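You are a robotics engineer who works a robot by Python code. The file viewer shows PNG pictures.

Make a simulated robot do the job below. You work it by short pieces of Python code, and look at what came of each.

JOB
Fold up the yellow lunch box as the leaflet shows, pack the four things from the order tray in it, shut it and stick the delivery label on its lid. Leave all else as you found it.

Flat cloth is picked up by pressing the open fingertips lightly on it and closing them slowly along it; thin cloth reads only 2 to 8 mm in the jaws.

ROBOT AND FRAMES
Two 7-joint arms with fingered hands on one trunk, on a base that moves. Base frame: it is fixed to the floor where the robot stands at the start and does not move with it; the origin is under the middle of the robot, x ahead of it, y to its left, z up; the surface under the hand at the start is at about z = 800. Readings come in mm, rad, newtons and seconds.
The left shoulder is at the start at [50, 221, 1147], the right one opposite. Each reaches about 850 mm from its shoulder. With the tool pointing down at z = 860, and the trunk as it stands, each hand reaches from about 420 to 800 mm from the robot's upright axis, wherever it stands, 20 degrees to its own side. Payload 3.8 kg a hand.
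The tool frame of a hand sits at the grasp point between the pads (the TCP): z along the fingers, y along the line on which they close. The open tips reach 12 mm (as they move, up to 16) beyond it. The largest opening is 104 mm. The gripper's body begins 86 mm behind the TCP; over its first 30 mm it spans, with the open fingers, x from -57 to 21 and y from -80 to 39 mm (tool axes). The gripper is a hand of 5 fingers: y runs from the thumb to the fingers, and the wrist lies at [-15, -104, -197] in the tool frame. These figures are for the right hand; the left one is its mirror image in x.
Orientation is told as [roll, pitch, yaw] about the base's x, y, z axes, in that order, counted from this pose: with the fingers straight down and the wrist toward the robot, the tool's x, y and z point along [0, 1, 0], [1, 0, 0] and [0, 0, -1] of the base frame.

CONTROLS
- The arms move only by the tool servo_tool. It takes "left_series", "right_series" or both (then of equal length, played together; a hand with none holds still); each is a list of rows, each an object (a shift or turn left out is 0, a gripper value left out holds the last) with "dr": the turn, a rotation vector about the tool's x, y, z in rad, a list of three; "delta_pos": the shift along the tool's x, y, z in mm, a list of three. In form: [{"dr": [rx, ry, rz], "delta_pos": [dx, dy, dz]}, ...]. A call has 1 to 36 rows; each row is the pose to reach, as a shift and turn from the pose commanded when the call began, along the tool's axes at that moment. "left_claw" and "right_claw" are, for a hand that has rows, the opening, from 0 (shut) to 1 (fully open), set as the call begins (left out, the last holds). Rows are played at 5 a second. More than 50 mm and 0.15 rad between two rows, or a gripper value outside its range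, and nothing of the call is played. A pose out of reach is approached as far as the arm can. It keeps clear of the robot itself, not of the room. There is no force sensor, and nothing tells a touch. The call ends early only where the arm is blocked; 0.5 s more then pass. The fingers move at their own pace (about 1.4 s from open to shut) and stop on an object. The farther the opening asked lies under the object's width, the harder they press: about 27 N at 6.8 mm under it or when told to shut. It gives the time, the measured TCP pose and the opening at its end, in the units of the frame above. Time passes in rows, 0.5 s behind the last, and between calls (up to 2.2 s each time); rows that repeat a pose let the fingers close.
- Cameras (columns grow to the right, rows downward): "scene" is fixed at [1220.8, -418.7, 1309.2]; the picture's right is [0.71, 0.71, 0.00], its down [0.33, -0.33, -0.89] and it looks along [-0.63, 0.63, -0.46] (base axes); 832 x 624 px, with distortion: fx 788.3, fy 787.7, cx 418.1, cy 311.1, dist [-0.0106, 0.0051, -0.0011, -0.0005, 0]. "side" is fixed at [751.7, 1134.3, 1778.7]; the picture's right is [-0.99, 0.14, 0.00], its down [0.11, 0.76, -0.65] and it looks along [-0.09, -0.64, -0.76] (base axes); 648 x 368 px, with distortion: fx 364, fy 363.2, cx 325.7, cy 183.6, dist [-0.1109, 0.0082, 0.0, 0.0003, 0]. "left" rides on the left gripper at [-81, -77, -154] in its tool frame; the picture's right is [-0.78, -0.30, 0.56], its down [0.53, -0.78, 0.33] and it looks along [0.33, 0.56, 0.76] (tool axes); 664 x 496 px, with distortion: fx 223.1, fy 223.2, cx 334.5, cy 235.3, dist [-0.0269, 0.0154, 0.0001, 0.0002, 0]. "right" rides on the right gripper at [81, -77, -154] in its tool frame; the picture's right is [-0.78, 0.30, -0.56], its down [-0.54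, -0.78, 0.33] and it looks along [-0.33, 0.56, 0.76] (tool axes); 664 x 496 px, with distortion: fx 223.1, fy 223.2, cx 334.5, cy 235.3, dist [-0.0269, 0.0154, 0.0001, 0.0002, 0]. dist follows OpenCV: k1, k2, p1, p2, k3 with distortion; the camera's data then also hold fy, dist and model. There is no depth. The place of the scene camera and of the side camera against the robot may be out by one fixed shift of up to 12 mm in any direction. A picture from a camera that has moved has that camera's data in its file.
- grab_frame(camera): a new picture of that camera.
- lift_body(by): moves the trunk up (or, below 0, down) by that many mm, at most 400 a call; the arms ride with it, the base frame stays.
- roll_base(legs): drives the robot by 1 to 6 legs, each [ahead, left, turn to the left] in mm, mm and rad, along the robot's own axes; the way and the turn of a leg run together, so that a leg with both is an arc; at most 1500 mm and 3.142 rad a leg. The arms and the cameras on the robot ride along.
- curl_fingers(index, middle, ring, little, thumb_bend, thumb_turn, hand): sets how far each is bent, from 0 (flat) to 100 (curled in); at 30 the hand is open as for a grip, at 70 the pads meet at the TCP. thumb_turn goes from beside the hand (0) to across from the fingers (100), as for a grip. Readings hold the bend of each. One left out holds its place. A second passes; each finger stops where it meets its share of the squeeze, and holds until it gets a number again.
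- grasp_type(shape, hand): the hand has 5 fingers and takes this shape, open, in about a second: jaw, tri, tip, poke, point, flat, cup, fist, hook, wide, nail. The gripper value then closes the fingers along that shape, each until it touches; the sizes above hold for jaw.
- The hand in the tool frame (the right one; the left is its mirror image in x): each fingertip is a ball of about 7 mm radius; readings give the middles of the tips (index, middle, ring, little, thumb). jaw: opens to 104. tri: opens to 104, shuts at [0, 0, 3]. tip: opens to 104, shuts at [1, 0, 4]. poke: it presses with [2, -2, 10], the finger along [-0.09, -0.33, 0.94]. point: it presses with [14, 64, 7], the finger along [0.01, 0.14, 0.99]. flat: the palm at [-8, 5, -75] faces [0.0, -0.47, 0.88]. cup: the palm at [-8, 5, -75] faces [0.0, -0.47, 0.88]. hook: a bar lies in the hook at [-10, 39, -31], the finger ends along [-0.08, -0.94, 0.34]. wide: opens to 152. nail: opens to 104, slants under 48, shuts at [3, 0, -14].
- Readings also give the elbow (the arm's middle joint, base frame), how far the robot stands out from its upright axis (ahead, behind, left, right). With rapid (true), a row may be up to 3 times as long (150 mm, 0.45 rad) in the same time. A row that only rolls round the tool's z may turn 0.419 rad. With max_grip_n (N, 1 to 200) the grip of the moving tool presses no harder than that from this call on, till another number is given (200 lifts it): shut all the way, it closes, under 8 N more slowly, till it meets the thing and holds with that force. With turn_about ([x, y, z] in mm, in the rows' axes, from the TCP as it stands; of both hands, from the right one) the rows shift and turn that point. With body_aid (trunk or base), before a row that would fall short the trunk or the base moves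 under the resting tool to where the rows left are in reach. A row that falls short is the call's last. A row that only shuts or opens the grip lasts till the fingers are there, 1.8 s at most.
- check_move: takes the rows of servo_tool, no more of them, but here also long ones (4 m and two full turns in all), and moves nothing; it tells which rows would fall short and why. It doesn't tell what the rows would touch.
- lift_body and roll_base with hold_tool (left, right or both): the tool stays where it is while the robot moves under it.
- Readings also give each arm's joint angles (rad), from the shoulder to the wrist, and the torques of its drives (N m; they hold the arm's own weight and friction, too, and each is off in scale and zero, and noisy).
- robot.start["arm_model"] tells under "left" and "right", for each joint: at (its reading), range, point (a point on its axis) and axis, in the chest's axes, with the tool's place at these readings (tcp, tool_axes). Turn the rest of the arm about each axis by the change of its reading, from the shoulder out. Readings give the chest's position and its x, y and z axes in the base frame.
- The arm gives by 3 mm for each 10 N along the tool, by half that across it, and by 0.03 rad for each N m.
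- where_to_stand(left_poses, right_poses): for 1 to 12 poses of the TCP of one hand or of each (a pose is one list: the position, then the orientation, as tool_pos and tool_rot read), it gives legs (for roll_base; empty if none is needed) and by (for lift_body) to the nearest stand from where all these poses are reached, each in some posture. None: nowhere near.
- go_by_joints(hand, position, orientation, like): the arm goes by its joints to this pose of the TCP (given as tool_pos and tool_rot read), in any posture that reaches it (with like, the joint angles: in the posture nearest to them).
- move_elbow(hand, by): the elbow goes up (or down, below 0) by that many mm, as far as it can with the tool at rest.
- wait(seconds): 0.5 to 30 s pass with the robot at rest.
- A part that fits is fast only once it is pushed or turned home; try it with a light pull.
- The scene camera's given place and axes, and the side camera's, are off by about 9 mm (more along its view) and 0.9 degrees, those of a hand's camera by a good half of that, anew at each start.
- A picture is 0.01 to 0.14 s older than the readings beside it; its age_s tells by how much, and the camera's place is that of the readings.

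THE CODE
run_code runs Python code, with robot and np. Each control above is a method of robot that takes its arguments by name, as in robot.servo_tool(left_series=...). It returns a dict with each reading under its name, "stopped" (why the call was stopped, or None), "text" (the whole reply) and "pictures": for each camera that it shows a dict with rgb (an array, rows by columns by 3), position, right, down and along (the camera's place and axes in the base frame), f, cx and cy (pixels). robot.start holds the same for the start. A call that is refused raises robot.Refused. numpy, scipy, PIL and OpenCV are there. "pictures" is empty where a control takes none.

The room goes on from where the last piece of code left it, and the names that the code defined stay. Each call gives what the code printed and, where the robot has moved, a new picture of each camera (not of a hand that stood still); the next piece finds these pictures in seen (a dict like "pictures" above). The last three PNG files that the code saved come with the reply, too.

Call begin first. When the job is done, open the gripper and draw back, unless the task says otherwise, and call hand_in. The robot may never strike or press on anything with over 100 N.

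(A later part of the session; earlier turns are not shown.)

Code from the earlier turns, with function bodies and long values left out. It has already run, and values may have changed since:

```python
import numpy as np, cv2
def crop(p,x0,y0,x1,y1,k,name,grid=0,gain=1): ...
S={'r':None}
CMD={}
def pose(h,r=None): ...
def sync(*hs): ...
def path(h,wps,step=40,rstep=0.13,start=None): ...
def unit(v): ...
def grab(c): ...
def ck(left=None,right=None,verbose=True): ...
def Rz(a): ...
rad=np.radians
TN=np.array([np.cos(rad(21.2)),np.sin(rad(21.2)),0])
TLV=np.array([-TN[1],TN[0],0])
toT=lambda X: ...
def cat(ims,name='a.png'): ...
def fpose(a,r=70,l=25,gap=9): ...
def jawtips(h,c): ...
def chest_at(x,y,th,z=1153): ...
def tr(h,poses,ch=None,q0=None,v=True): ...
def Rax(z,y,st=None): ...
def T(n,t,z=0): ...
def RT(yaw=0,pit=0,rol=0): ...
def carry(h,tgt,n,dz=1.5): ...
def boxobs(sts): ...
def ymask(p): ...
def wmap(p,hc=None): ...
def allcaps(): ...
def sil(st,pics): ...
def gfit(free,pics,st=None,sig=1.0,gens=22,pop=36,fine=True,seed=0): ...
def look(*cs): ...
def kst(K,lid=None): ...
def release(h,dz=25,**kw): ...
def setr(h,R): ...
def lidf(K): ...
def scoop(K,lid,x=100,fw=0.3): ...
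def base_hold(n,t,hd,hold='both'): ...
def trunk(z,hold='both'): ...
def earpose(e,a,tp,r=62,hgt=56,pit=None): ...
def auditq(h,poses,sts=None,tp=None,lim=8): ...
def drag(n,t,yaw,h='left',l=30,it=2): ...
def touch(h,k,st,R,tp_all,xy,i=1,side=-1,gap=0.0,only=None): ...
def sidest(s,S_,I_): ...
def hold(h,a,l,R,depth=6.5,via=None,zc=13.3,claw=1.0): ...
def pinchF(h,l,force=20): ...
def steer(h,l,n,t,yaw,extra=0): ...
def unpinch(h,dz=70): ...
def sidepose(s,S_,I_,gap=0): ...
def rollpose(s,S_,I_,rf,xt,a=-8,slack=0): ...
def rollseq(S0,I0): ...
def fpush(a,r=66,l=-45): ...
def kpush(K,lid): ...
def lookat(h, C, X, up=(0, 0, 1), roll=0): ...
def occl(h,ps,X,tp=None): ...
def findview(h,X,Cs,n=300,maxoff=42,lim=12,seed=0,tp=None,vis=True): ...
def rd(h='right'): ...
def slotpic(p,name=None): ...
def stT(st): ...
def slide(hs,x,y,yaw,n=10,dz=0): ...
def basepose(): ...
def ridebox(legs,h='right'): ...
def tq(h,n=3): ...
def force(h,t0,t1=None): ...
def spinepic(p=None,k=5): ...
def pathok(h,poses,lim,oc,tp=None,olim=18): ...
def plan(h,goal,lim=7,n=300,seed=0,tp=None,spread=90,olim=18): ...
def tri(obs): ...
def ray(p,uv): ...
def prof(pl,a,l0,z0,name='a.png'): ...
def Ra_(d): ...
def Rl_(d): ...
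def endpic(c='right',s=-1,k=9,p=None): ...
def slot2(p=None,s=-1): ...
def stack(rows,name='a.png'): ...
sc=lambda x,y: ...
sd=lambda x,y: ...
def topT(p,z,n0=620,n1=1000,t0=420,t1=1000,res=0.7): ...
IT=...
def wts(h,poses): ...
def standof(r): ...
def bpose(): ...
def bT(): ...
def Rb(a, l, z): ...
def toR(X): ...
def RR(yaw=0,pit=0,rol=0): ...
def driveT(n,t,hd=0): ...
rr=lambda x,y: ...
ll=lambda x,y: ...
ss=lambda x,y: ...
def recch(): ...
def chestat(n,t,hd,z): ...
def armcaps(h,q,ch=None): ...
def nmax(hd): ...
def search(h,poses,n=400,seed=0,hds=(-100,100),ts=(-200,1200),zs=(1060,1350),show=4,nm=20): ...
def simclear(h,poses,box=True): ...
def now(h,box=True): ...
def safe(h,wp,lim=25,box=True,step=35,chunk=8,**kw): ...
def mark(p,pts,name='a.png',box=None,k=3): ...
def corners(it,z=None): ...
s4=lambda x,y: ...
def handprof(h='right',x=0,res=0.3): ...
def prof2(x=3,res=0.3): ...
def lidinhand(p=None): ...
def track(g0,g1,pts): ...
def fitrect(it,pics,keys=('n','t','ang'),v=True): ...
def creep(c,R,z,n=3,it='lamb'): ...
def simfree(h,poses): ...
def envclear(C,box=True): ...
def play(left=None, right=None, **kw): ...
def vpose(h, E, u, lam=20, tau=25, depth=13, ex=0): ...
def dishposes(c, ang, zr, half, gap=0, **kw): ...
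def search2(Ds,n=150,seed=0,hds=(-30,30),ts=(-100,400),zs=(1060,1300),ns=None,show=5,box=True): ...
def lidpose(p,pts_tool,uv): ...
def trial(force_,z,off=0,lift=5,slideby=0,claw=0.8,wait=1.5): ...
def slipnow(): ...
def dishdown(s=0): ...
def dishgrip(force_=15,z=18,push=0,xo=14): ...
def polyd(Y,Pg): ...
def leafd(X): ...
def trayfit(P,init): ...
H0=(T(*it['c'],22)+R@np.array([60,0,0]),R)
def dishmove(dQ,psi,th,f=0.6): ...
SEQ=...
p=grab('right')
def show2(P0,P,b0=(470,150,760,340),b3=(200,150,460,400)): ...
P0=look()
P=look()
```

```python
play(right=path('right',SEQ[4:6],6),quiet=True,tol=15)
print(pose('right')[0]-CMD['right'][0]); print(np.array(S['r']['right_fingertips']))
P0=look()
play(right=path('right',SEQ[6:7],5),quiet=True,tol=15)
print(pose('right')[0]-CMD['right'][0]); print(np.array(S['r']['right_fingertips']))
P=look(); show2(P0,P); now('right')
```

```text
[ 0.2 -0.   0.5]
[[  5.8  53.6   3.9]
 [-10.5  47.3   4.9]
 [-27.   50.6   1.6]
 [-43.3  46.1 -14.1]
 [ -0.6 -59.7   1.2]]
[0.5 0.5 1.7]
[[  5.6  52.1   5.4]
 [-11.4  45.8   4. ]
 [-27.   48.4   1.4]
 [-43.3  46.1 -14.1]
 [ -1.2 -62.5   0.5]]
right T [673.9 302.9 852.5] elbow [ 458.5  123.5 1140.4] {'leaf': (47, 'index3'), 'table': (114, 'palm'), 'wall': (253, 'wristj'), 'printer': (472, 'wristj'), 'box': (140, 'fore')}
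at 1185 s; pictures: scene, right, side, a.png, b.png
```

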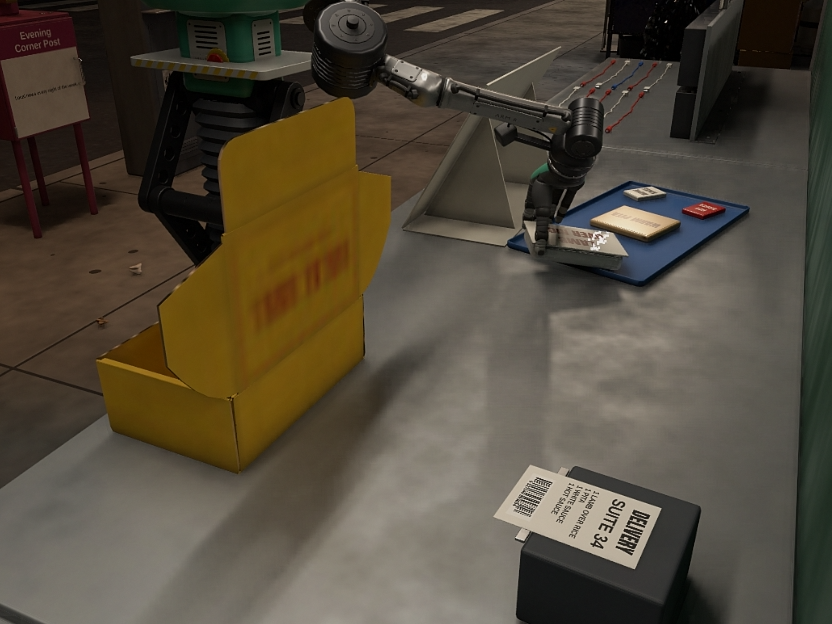

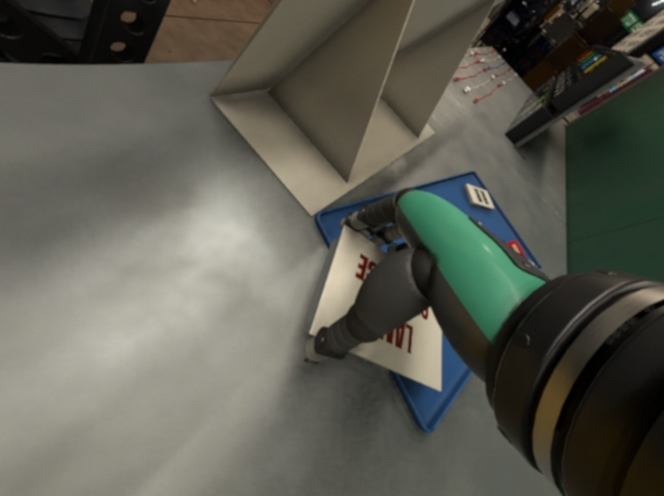

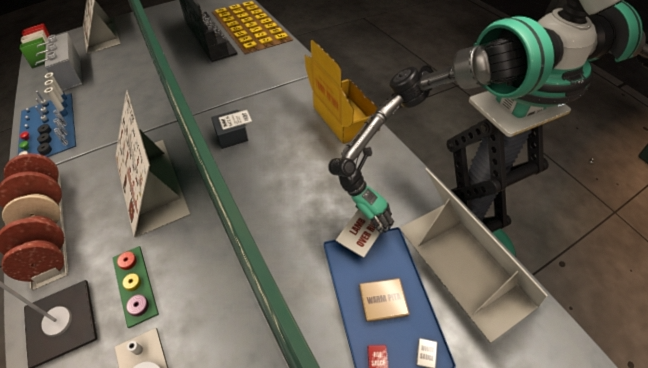

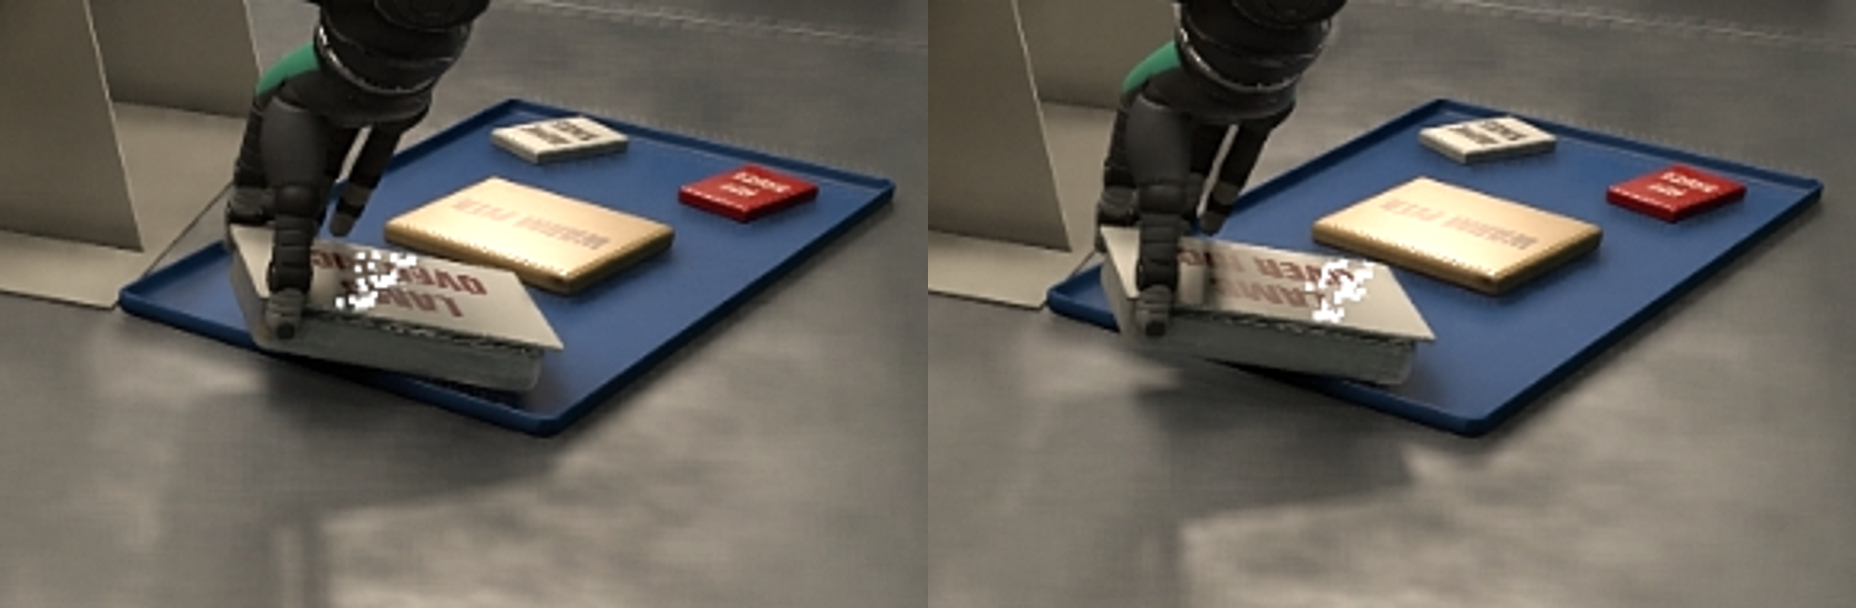

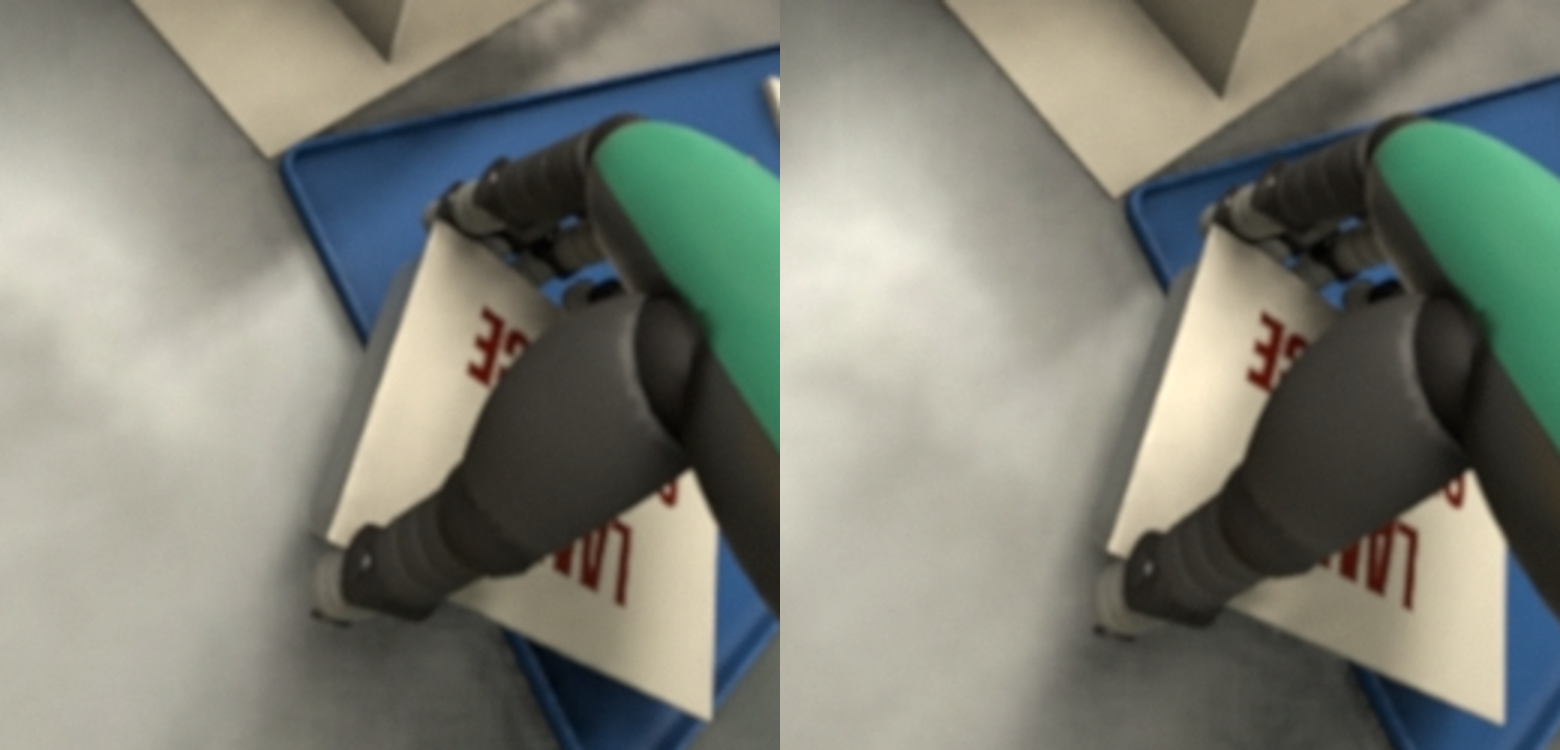

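```python
def gray(p): return cv2.cvtColor(p['rgb'],cv2.COLOR_RGB2GRAY)
G0=gray(P[0])
def traymoved(p):
    g=gray(p); out=[]
    for (x,y) in ((703,210),(646,193)):
        t=G0[y-12:y+12,x-24:x+24]; r=cv2.matchTemplate(g[y-22:y+22,x-36:x+36],t,cv2.TM_CCOEFF_NORMED); j,i=np.unravel_index(r.argmax(),r.shape); out+= [int(i-12),int(j-10)]
    return out
s=path('right',SEQ[7:8],5)
for i in range(0,len(s),2):
    play(right=s[i:i+2],quiet=True,tol=15); m=traymoved(grab('scene')); print(m,np.array(S['r']['right_fingertips'])[:,1],pose('right')[0]-CMD['right'][0])
    if max(map(abs,m))>0: break
P0=P; P=look(); show2(P0,P,(450,150,740,340)); now('right')
```

```text
[0, 0, 0, 0] [ 52.6  46.5  49.9  46.1 -61.1] [-0.7  0.7  1.7]
[0, 0, 0, 0] [ 52.6  46.5  49.9  46.1 -61.1] [0.3 0.8 0.8]
[0, 0, 0, 0] [ 52.6  46.5  49.9  46.1 -61.1] [ 0.2  0.2 -0.1]
right T [646.  290.9 850.7] elbow [ 430.4  110.9 1143.6] {'leaf': (38, 'index3'), 'table': (113, 'palm'), 'wall': (279, 'wristj'), 'printer': (466, 'wristj'), 'box': (133, 'fore')}
at 1188 s; pictures: scene, right, side, a.png, b.png
```

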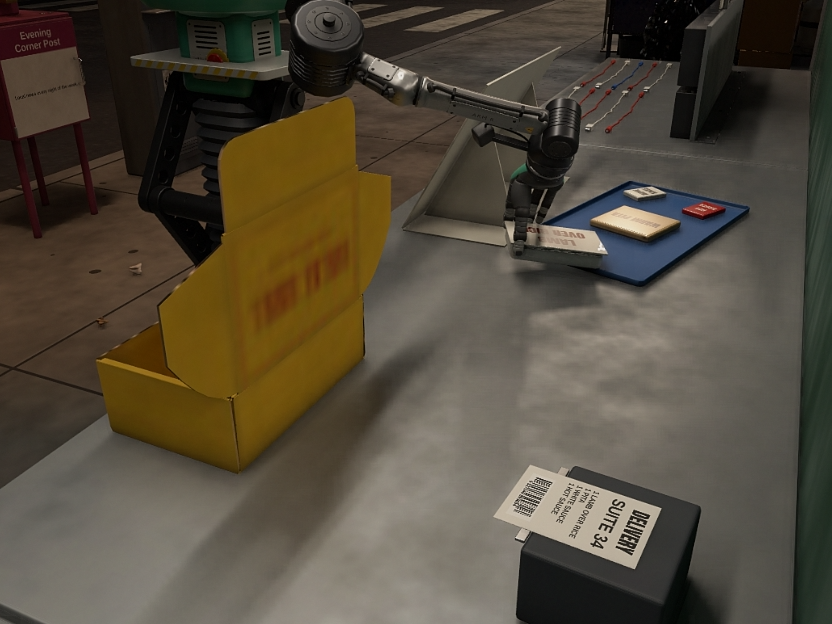

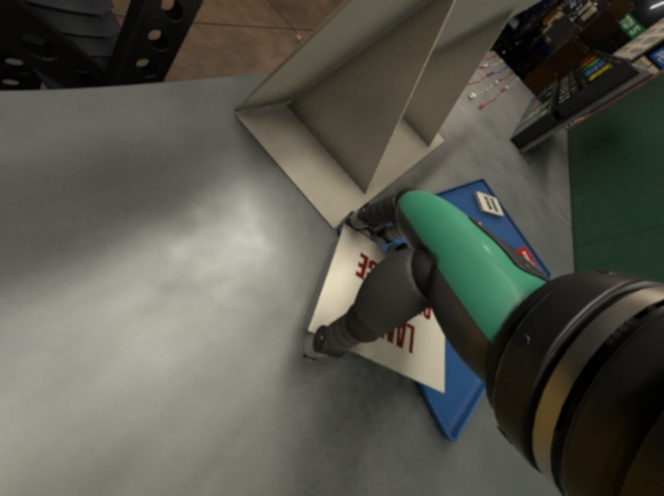

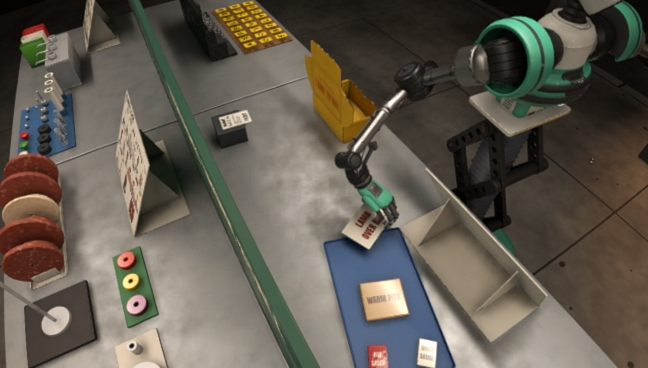

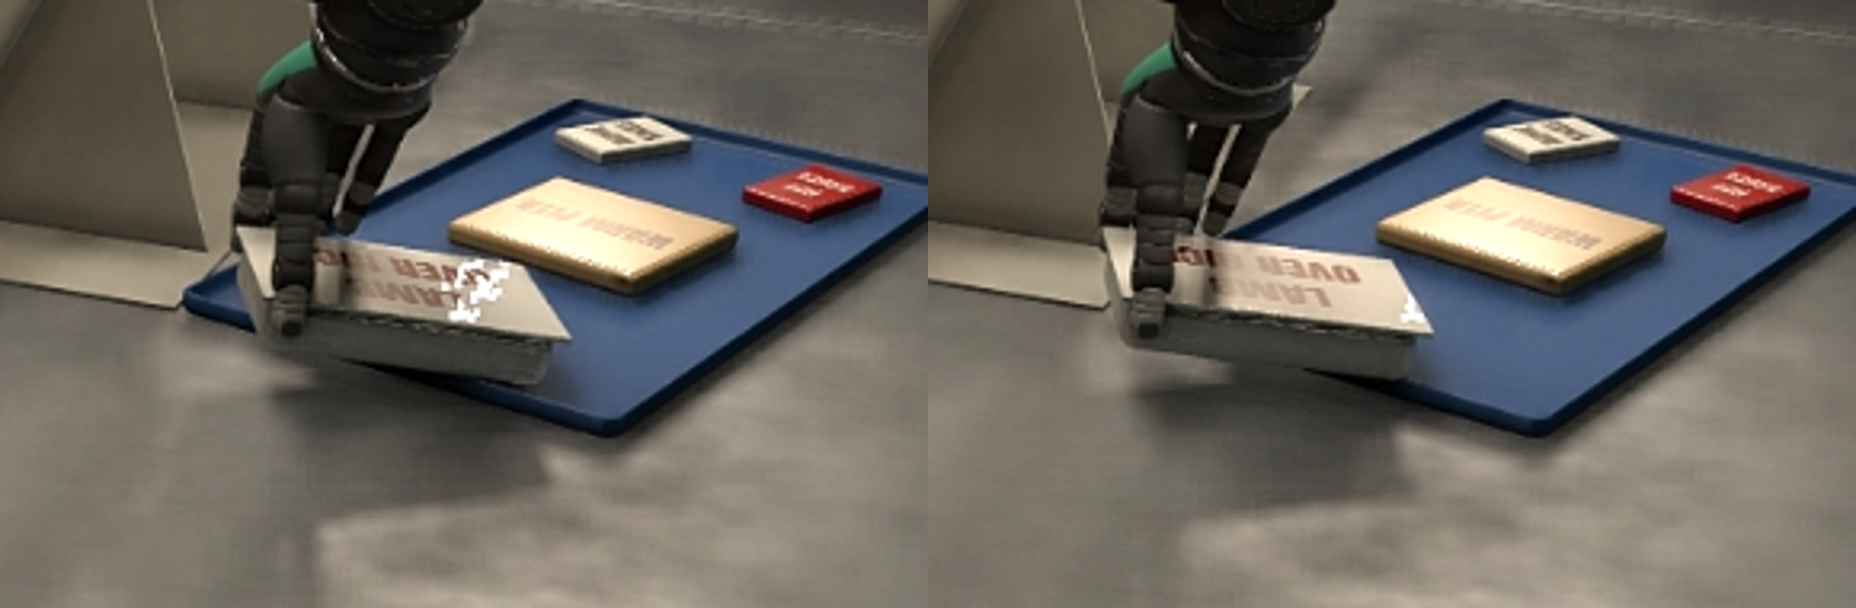

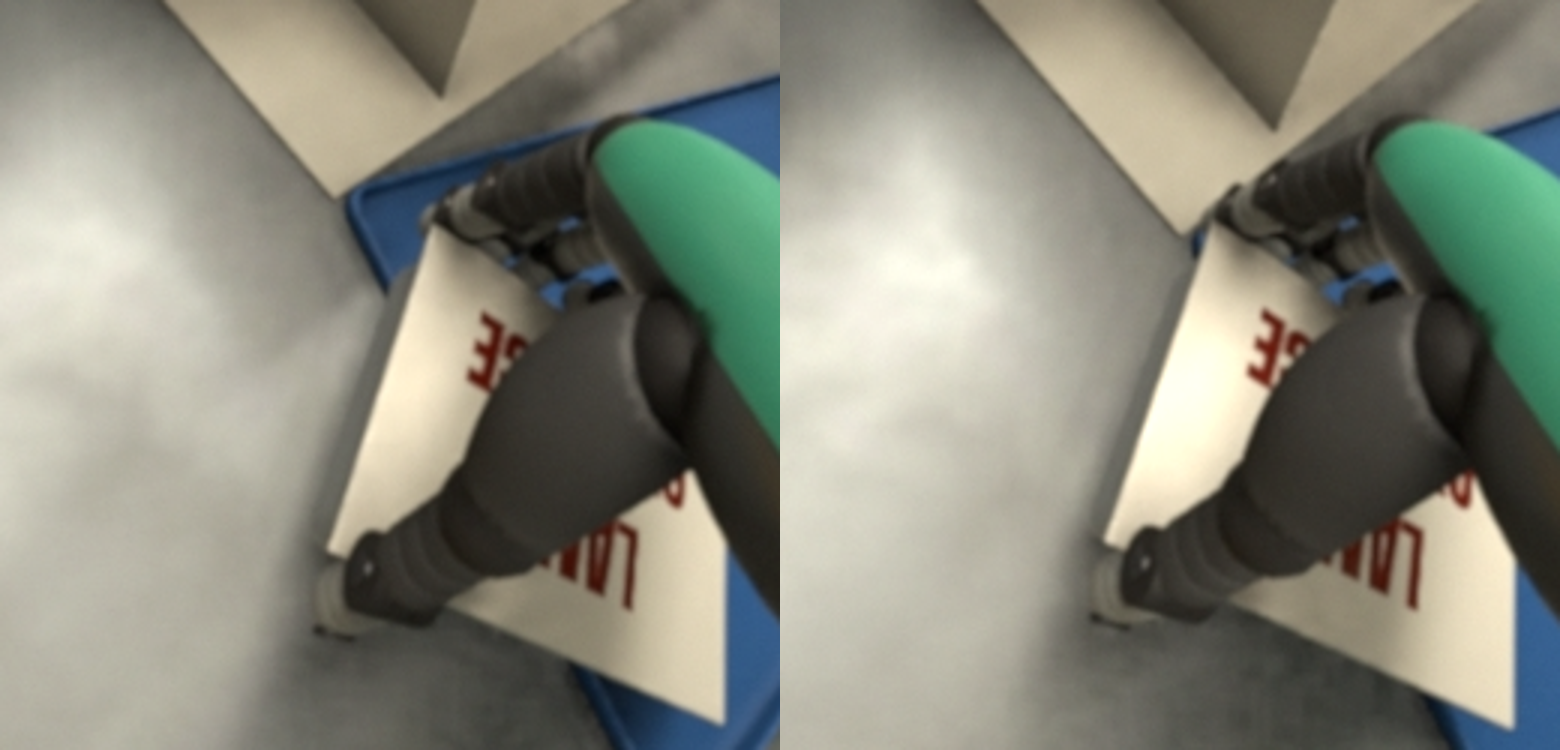

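```python
wp=[(SEQ[8][0]-TLV*3,SEQ[8][1]),(SEQ[9][0]-TLV*8-[0,0,3],SEQ[9][1]),(SEQ[10][0]-TLV*14-[0,0,7],SEQ[10][1]),(SEQ[11][0]-TLV*20-[0,0,10],SEQ[11][1])]
s=path('right',wp,5)
for i in range(0,len(s),3):
    play(right=s[i:i+3],quiet=True,tol=15); m=traymoved(grab('scene')); ft=np.array(S['r']['right_fingertips'])[:,1]; print(m,ft,pose('right')[0]-CMD['right'][0])
    if max(map(abs,m))>0 or ft[0]-ft[4]<105: break
P0=P; P=look(); show2(P0,P,(400,150,690,340)); now('right')
```

```text
[0, 0, 0, 0] [ 52.6  46.5  49.9  46.1 -61.1] [-0.5  1.3  1.4]
[0, 0, 0, 0] [ 52.6  46.5  49.9  46.1 -61.1] [-0.4  0.9 -0.1]
[0, 0, 0, 0] [ 52.6  46.5  49.9  46.1 -61.1] [0.7 0.8 1.1]
[0, 0, 0, 0] [ 52.6  46.5  49.9  46.1 -61.1] [-0.3  0.6  0.3]
[0, 0, 0, 0] [ 52.6  48.4  49.9  46.1 -58.6] [-0.1 -0.2  1.1]
[0, 0, 0, 0] [ 52.6  48.4  51.   46.9 -58.9] [-0.2 -0.6  2. ]
[0, 0, 0, 0] [ 52.6  48.4  51.   46.9 -57.7] [-0.  -0.1  1.1]
[0, 0, 0, 0] [ 52.6  48.4  51.   46.9 -57.7] [0.  0.2 1.4]
[0, 0, 0, 0] [ 52.6  48.4  51.   46.9 -57.7] [0.8 0.8 2.3]
[0, 0, 0, 0] [ 52.6  48.4  51.   46.9 -57.7] [-0.4  0.9  1.3]
right T [530.8 222.3 842.1] elbow [ 330.7   68.  1192. ] {'leaf': (72, 'middle1'), 'table': (104, 'palm'), 'wall': (395, 'wristj'), 'printer': (449, 'wristj'), 'box': (87, 'wristj')}
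at 1197 s; pictures: scene, right, side, a.png, b.png
```

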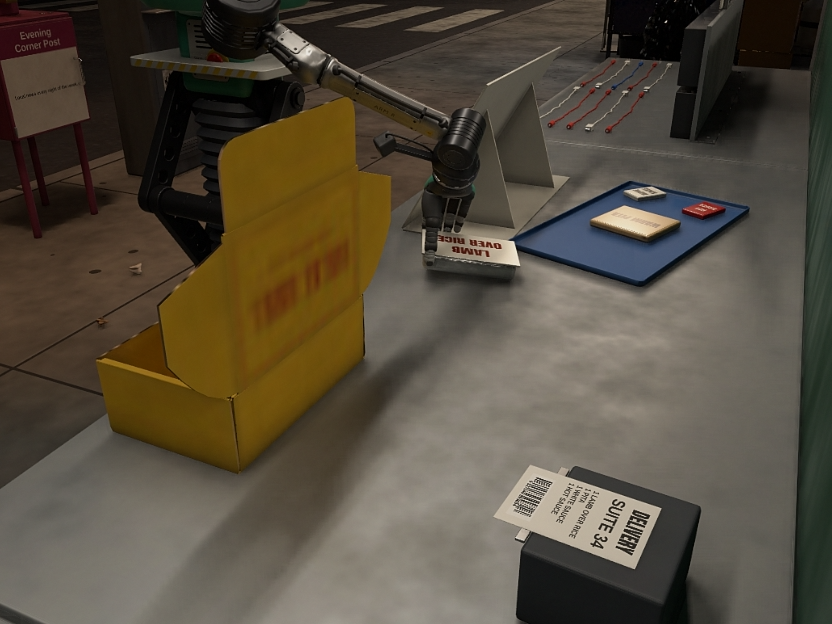

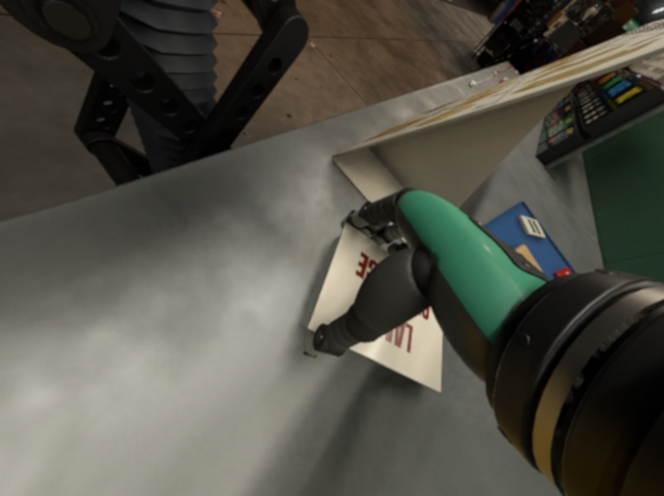

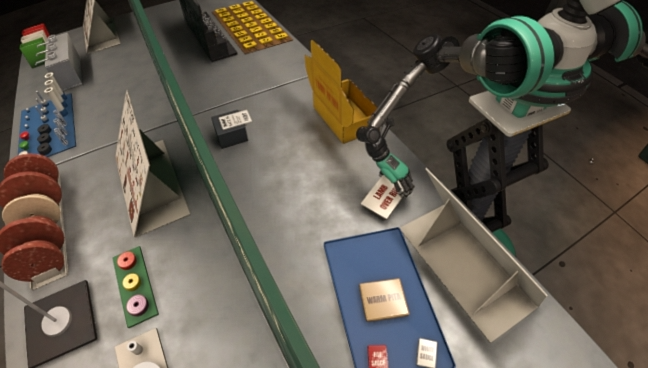

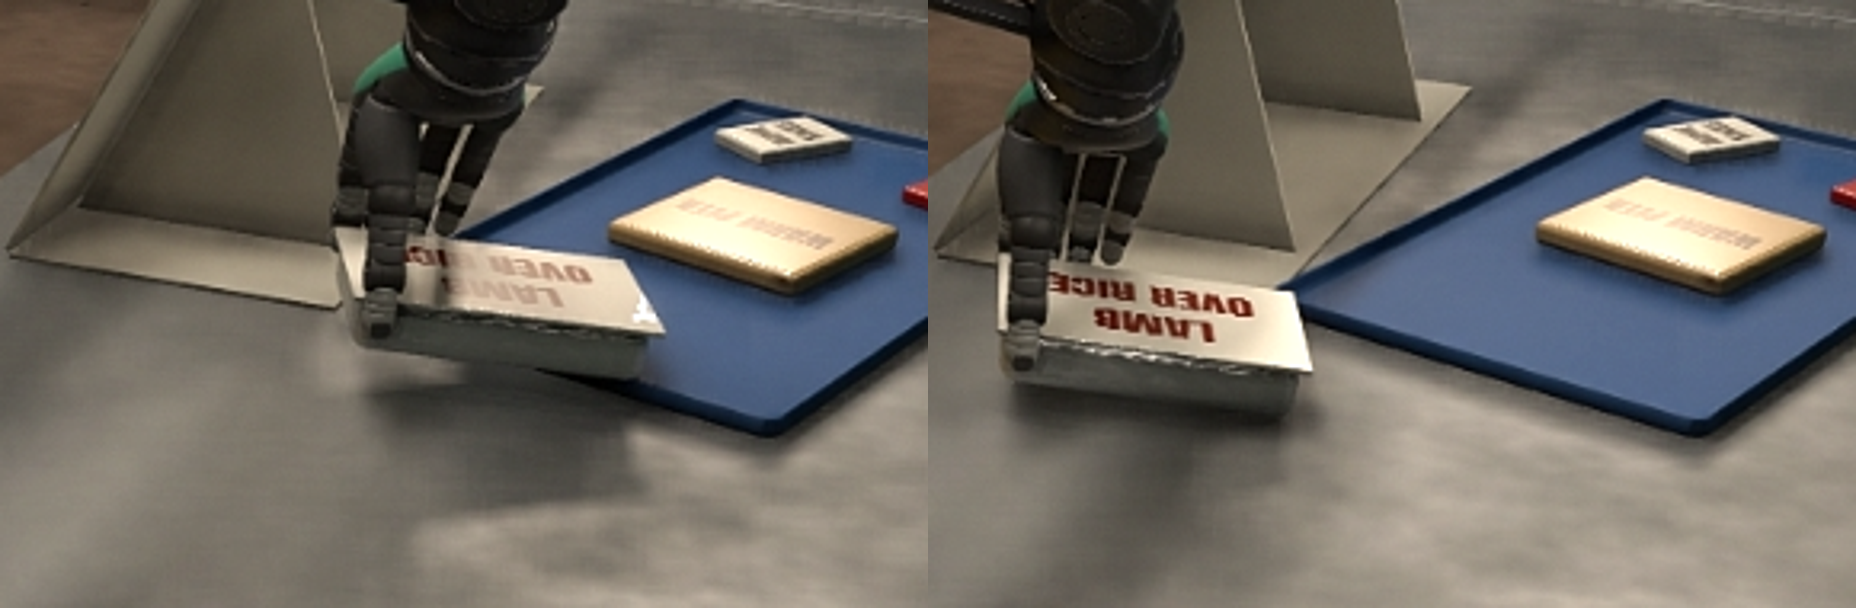

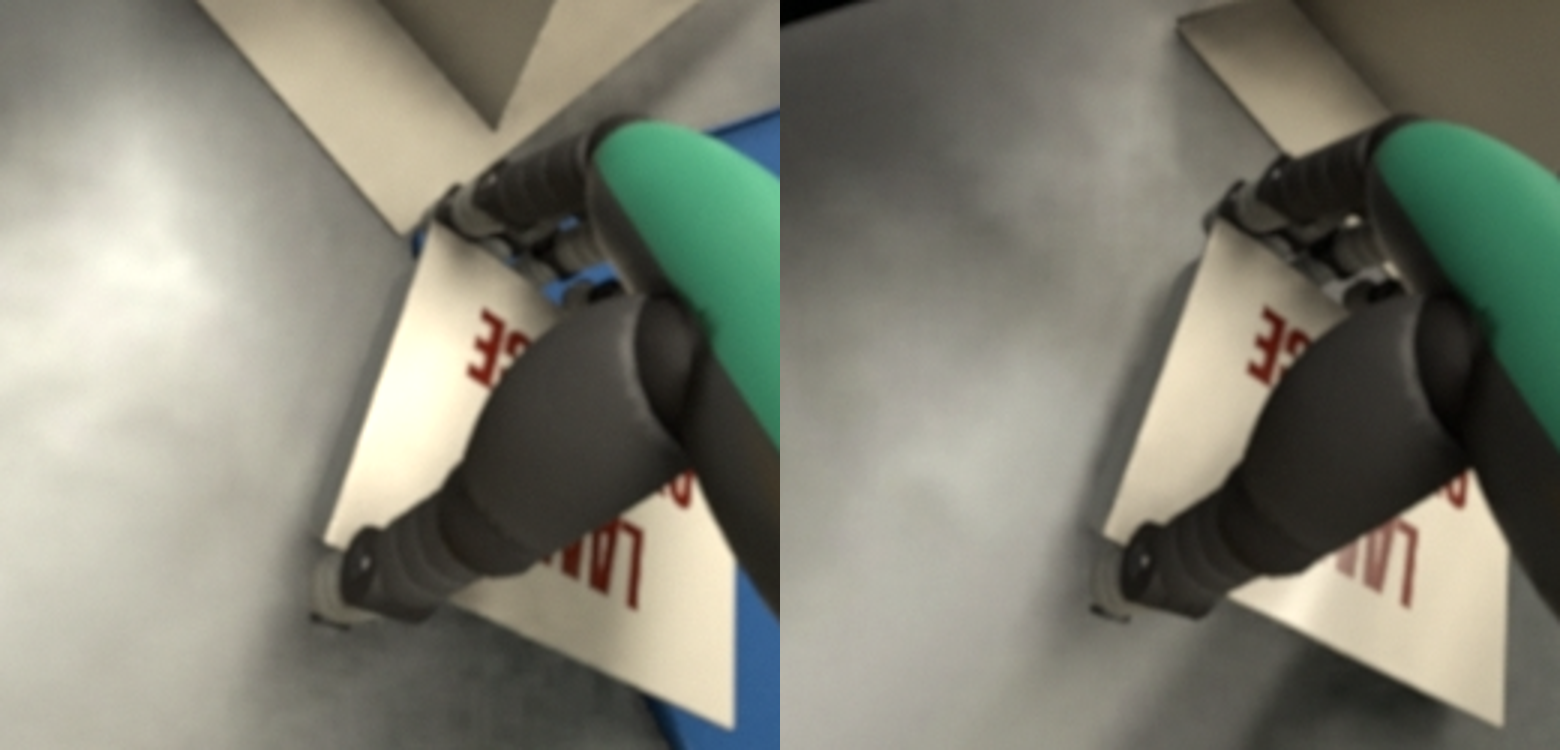

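```python
pc,Rc=CMD['right']; print(toT(pc))
ax=-Rc[:,0].copy(); ax[2]=0; ax=unit(ax); ctr=pc+ax*58; print('ctr',toT(ctr),np.degrees(np.arctan2(ax@TLV,ax@TN)))
def dpose(n,t,dpsi,dz=0):
    R=Rz(rad(dpsi)); c=T(n,t,0); c[2]=ctr[2]+dz; return (c+R@(pc-ctr),R@Rc)
for fin in [(540,170,-60),(540,170,-90),(530,170,-113),(560,150,-113)]:
    wp=[dpose(570,225,-25,-5),dpose(555,190,fin[2]/2-10,-6),dpose(*fin,-6)]
    s=path('right',wp,20,0.08); print(fin,simclear('right',s),ck(right=s))
print(nmax(0),nmax(45),nmax(86),bT())
```

```text
[530.9 221.3 840.8]
ctr [584.2 244.2 840.8] 23.299999999999997
CHECK: right hand would fall short: row 8, 9, 10, 11, 12, 13, 14, 15 (row 8: the arm would meet the robot's body; short by 6.0 mm and 0.07 rad; another posture of the arm reaches the last pose; with body_aid the robot looks for a place from which the rows are in reach)
right fingertips at the last pose, as now bent (base frame): [[394.0, 422.0, 833.0], [409.0, 413.0, 830.0], [426.0, 412.0, 832.0], [442.0, 403.0, 844.0], [371.0, 313.0, 836.0]]
(540, 170, -60) (np.float64(49.9), {'leaf': (72, 'ring3'), 'table': (97, 'palm'), 'wall': (405, 'wristj'), 'printer': (445, 'wristj'), 'box': (37, 'wristj')}) False
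CHECK: right hand would fall short: row 8, 9, 10, 11, 12, 13, 14, 15, 16, 17, 18, 19, 20, 21 (row 8: the arm would meet the robot's body; short by 1.0 mm and 0.07 rad; another posture of the arm reaches the last pose; with body_aid the robot looks for a place from which the rows are in reach)
right fingertips at the last pose, as now bent (base frame): [[435.0, 437.0, 833.0], [443.0, 422.0, 830.0], [457.0, 412.0, 832.0], [466.0, 397.0, 844.0], [359.0, 354.0, 836.0]]
(540, 170, -90) (np.float64(71.2), {'leaf': (72, 'ring3'), 'table': (97, 'palm'), 'wall': (405, 'wristj'), 'printer': (449, 'wristj'), 'box': (54, 'wristj')}) False
CHECK: right hand would fall short: row 8, 9, 10, 11, 12, 13, 14, 15, 16, 17, 18, 19, 20, 21, 22, 23, 24, 25, 26, 27 (row 8: the arm would meet the robot's body; short by 0.0 mm and 0.052 rad; another posture of the arm reaches the last pose; with body_aid the robot looks for a place from which the rows are in reach)
right fingertips at the last pose, as now bent (base frame): [[459.0, 430.0, 833.0], [460.0, 413.0, 830.0], [469.0, 398.0, 832.0], [472.0, 380.0, 844.0], [357.0, 383.0, 836.0]]
(530, 170, -113) (np.float64(73.4), {'leaf': (69, 'wristj'), 'table': (97, 'palm'), 'wall': (405, 'wristj'), 'printer': (449, 'wristj'), 'box': (60, 'wristj')}) False
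CHECK: right hand would fall short: row 8, 9, 10, 11, 12, 13, 14, 15, 16, 17, 18, 19, 20, 21, 22, 23, 24, 25, 26, 27 (row 8: the arm would meet the robot's body; short by 0.0 mm and 0.052 rad; another posture of the arm reaches the last pose; with body_aid the robot looks for a place from which the rows are in reach)
right fingertips at the last pose, as now bent (base frame): [[494.0, 422.0, 833.0], [495.0, 405.0, 830.0], [504.0, 391.0, 832.0], [507.0, 373.0, 844.0], [392.0, 375.0, 836.0]]
(560, 150, -113) (np.float64(60.4), {'leaf': (71, 'index3'), 'table': (97, 'palm'), 'wall': (405, 'wristj'), 'printer': (449, 'wristj'), 'box': (60, 'wristj')}) False
135.0 98.1192283025066 186.3775584660987 (array([131.2, 332.5]), np.float64(85.71392457141162))
at 1197 s; pictures: scene, side
```

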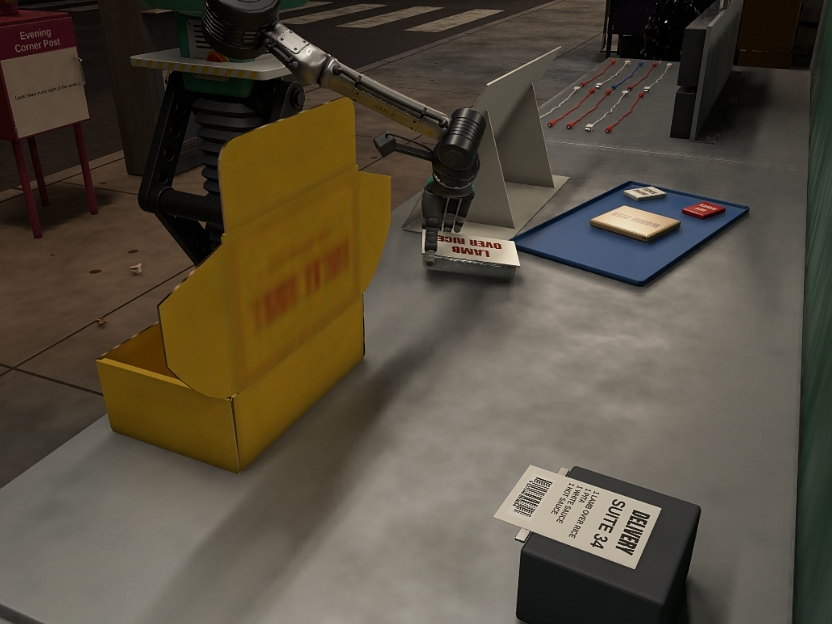

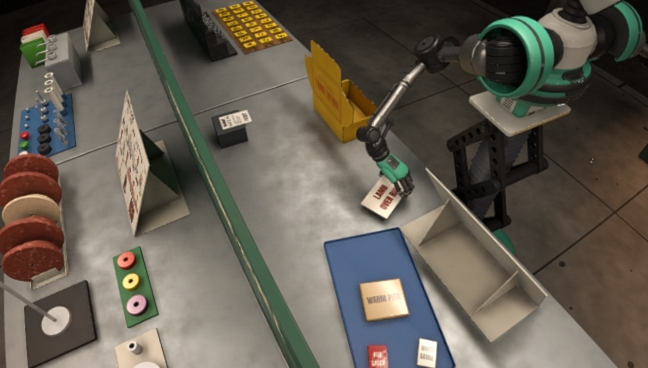

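```python
w1=dpose(568,218,-24,-5)
Rl=RT(23.3-24+90); pl=T(568,218,0)+Rl@np.array([60,0,0]); pl[2]=820
s=path('right',[w1,(pl,Rl)],5,0.04); print(simclear('right',s),ck(right=s),len(s))
play(right=s,quiet=True,tol=15); print(pose('right')[0]-CMD['right'][0],np.array(S['r']['right_fingertips']))
P0=look()
play(right=[CMD['right']]*4,rc=0.8,max_grip_n=200,quiet=True,tol=15); print(np.array(S['r']['right_fingertips']))
P=look(); show2(P0,P,(400,150,690,340)); now('right')
```

```text
CHECK: right hand would fall short: row 14, 15 (row 14: the arm would meet the robot's body; short by 6.0 mm and 0.052 rad; another posture of the arm reaches the last pose; with body_aid the robot looks for a place from which the rows are in reach)
right fingertips at the last pose, as now bent (base frame): [[370.0, 435.0, 818.0], [388.0, 437.0, 817.0], [402.0, 445.0, 821.0], [418.0, 447.0, 836.0], [416.0, 333.0, 821.0]]
(np.float64(10.4), {'leaf': (73, 'middle1'), 'table': (82, 'palm'), 'wall': (400, 'wristj'), 'printer': (448, 'wristj'), 'box': (56, 'wristj')}) False 15
right at [394.8 387.6 831.3] err [ 0.3 -0.  11.3] rot [-2.2  4.8  0.2] gap 88.8 t 1200.3
NOTE ["right hand out of reach, approached as far as the arm can: row 14 (row 14: the arm would meet the robot's body; short by 6.0 mm and 0.052 rad)"]
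(CMD kept)
Traceback (most recent call last):
  File "code184", line 4, in <module>
    play(right=s,quiet=True,tol=15); print(pose('right')[0]-CMD['right'][0],np.array(S['r']['right_fingertips']))
    ~~~~^^^^^^^^^^^^^^^^^^^^^^^^^^^
  File "code162", line 5, in play
    try: return _play0(left=left,right=right,**kw)
                ~~~~~~^^^^^^^^^^^^^^^^^^^^^^^^^^^^
Short: fell short / stopped; CMD resynced
at 1200 s; pictures: scene, right, side
```

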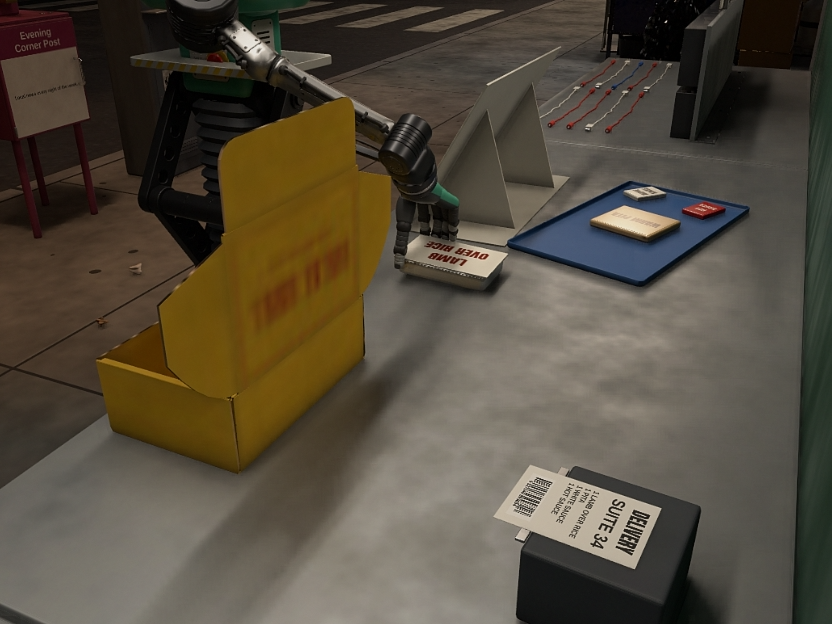

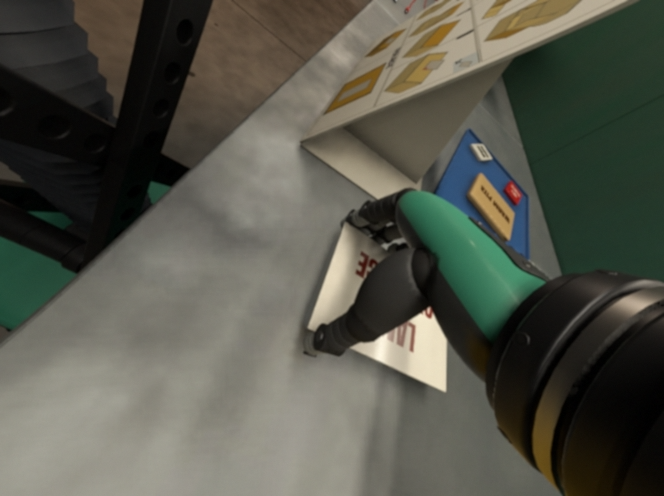

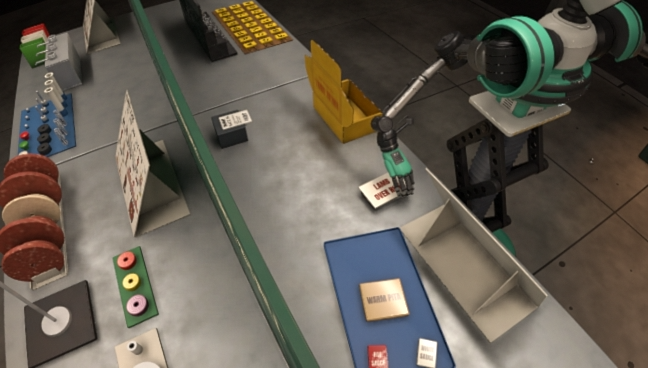

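```python
sync('right'); pc,Rc=CMD['right']
for dn in (10,20,30):
    pl2=pl+TN*dn
    s=path('right',[(pc+TN*dn,Rc),(pl2,Rl)],4,0.03); ok=ck(right=s); print(dn,ok,simclear('right',s))
    if ok: break
if ok:
    play(right=s,quiet=True,tol=15); print(pose('right')[0]-CMD['right'][0],np.array(S['r']['right_fingertips']))
    P0=look()
    play(right=[CMD['right']]*4,rc=0.8,max_grip_n=200,quiet=True,tol=15); print(np.array(S['r']['right_fingertips']))
    P=look(); show2(P0,P,(360,150,650,340)); now('right')
```

```text
10 True (np.float64(4.6), {'leaf': (73, 'middle2'), 'table': (82, 'palm'), 'wall': (455, 'wristj'), 'printer': (459, 'wristj'), 'box': (57, 'wristj')})
[0.5 1.  2.6] [[  5.6  52.6   4.3]
 [-11.6  48.4   4.5]
 [-27.4  50.8   0.8]
 [-43.3  46.9 -14. ]
 [  0.8 -59.1   0.9]]
[[  6.3  67.3  -2.3]
 [-11.3  67.7  -1.1]
 [-28.4  68.9  -5.1]
 [-43.2  63.8 -24. ]
 [  0.4 -67.6  -2.9]]
right T [518.8 219.5 822.4] elbow [ 258.8   83.4 1193.2] {'leaf': (61, 'middle2'), 'table': (84, 'palm'), 'wall': (471, 'wristj'), 'printer': (466, 'wristj'), 'box': (60, 'wristj')}
at 1204 s; pictures: scene, right, side, a.png, b.png
```

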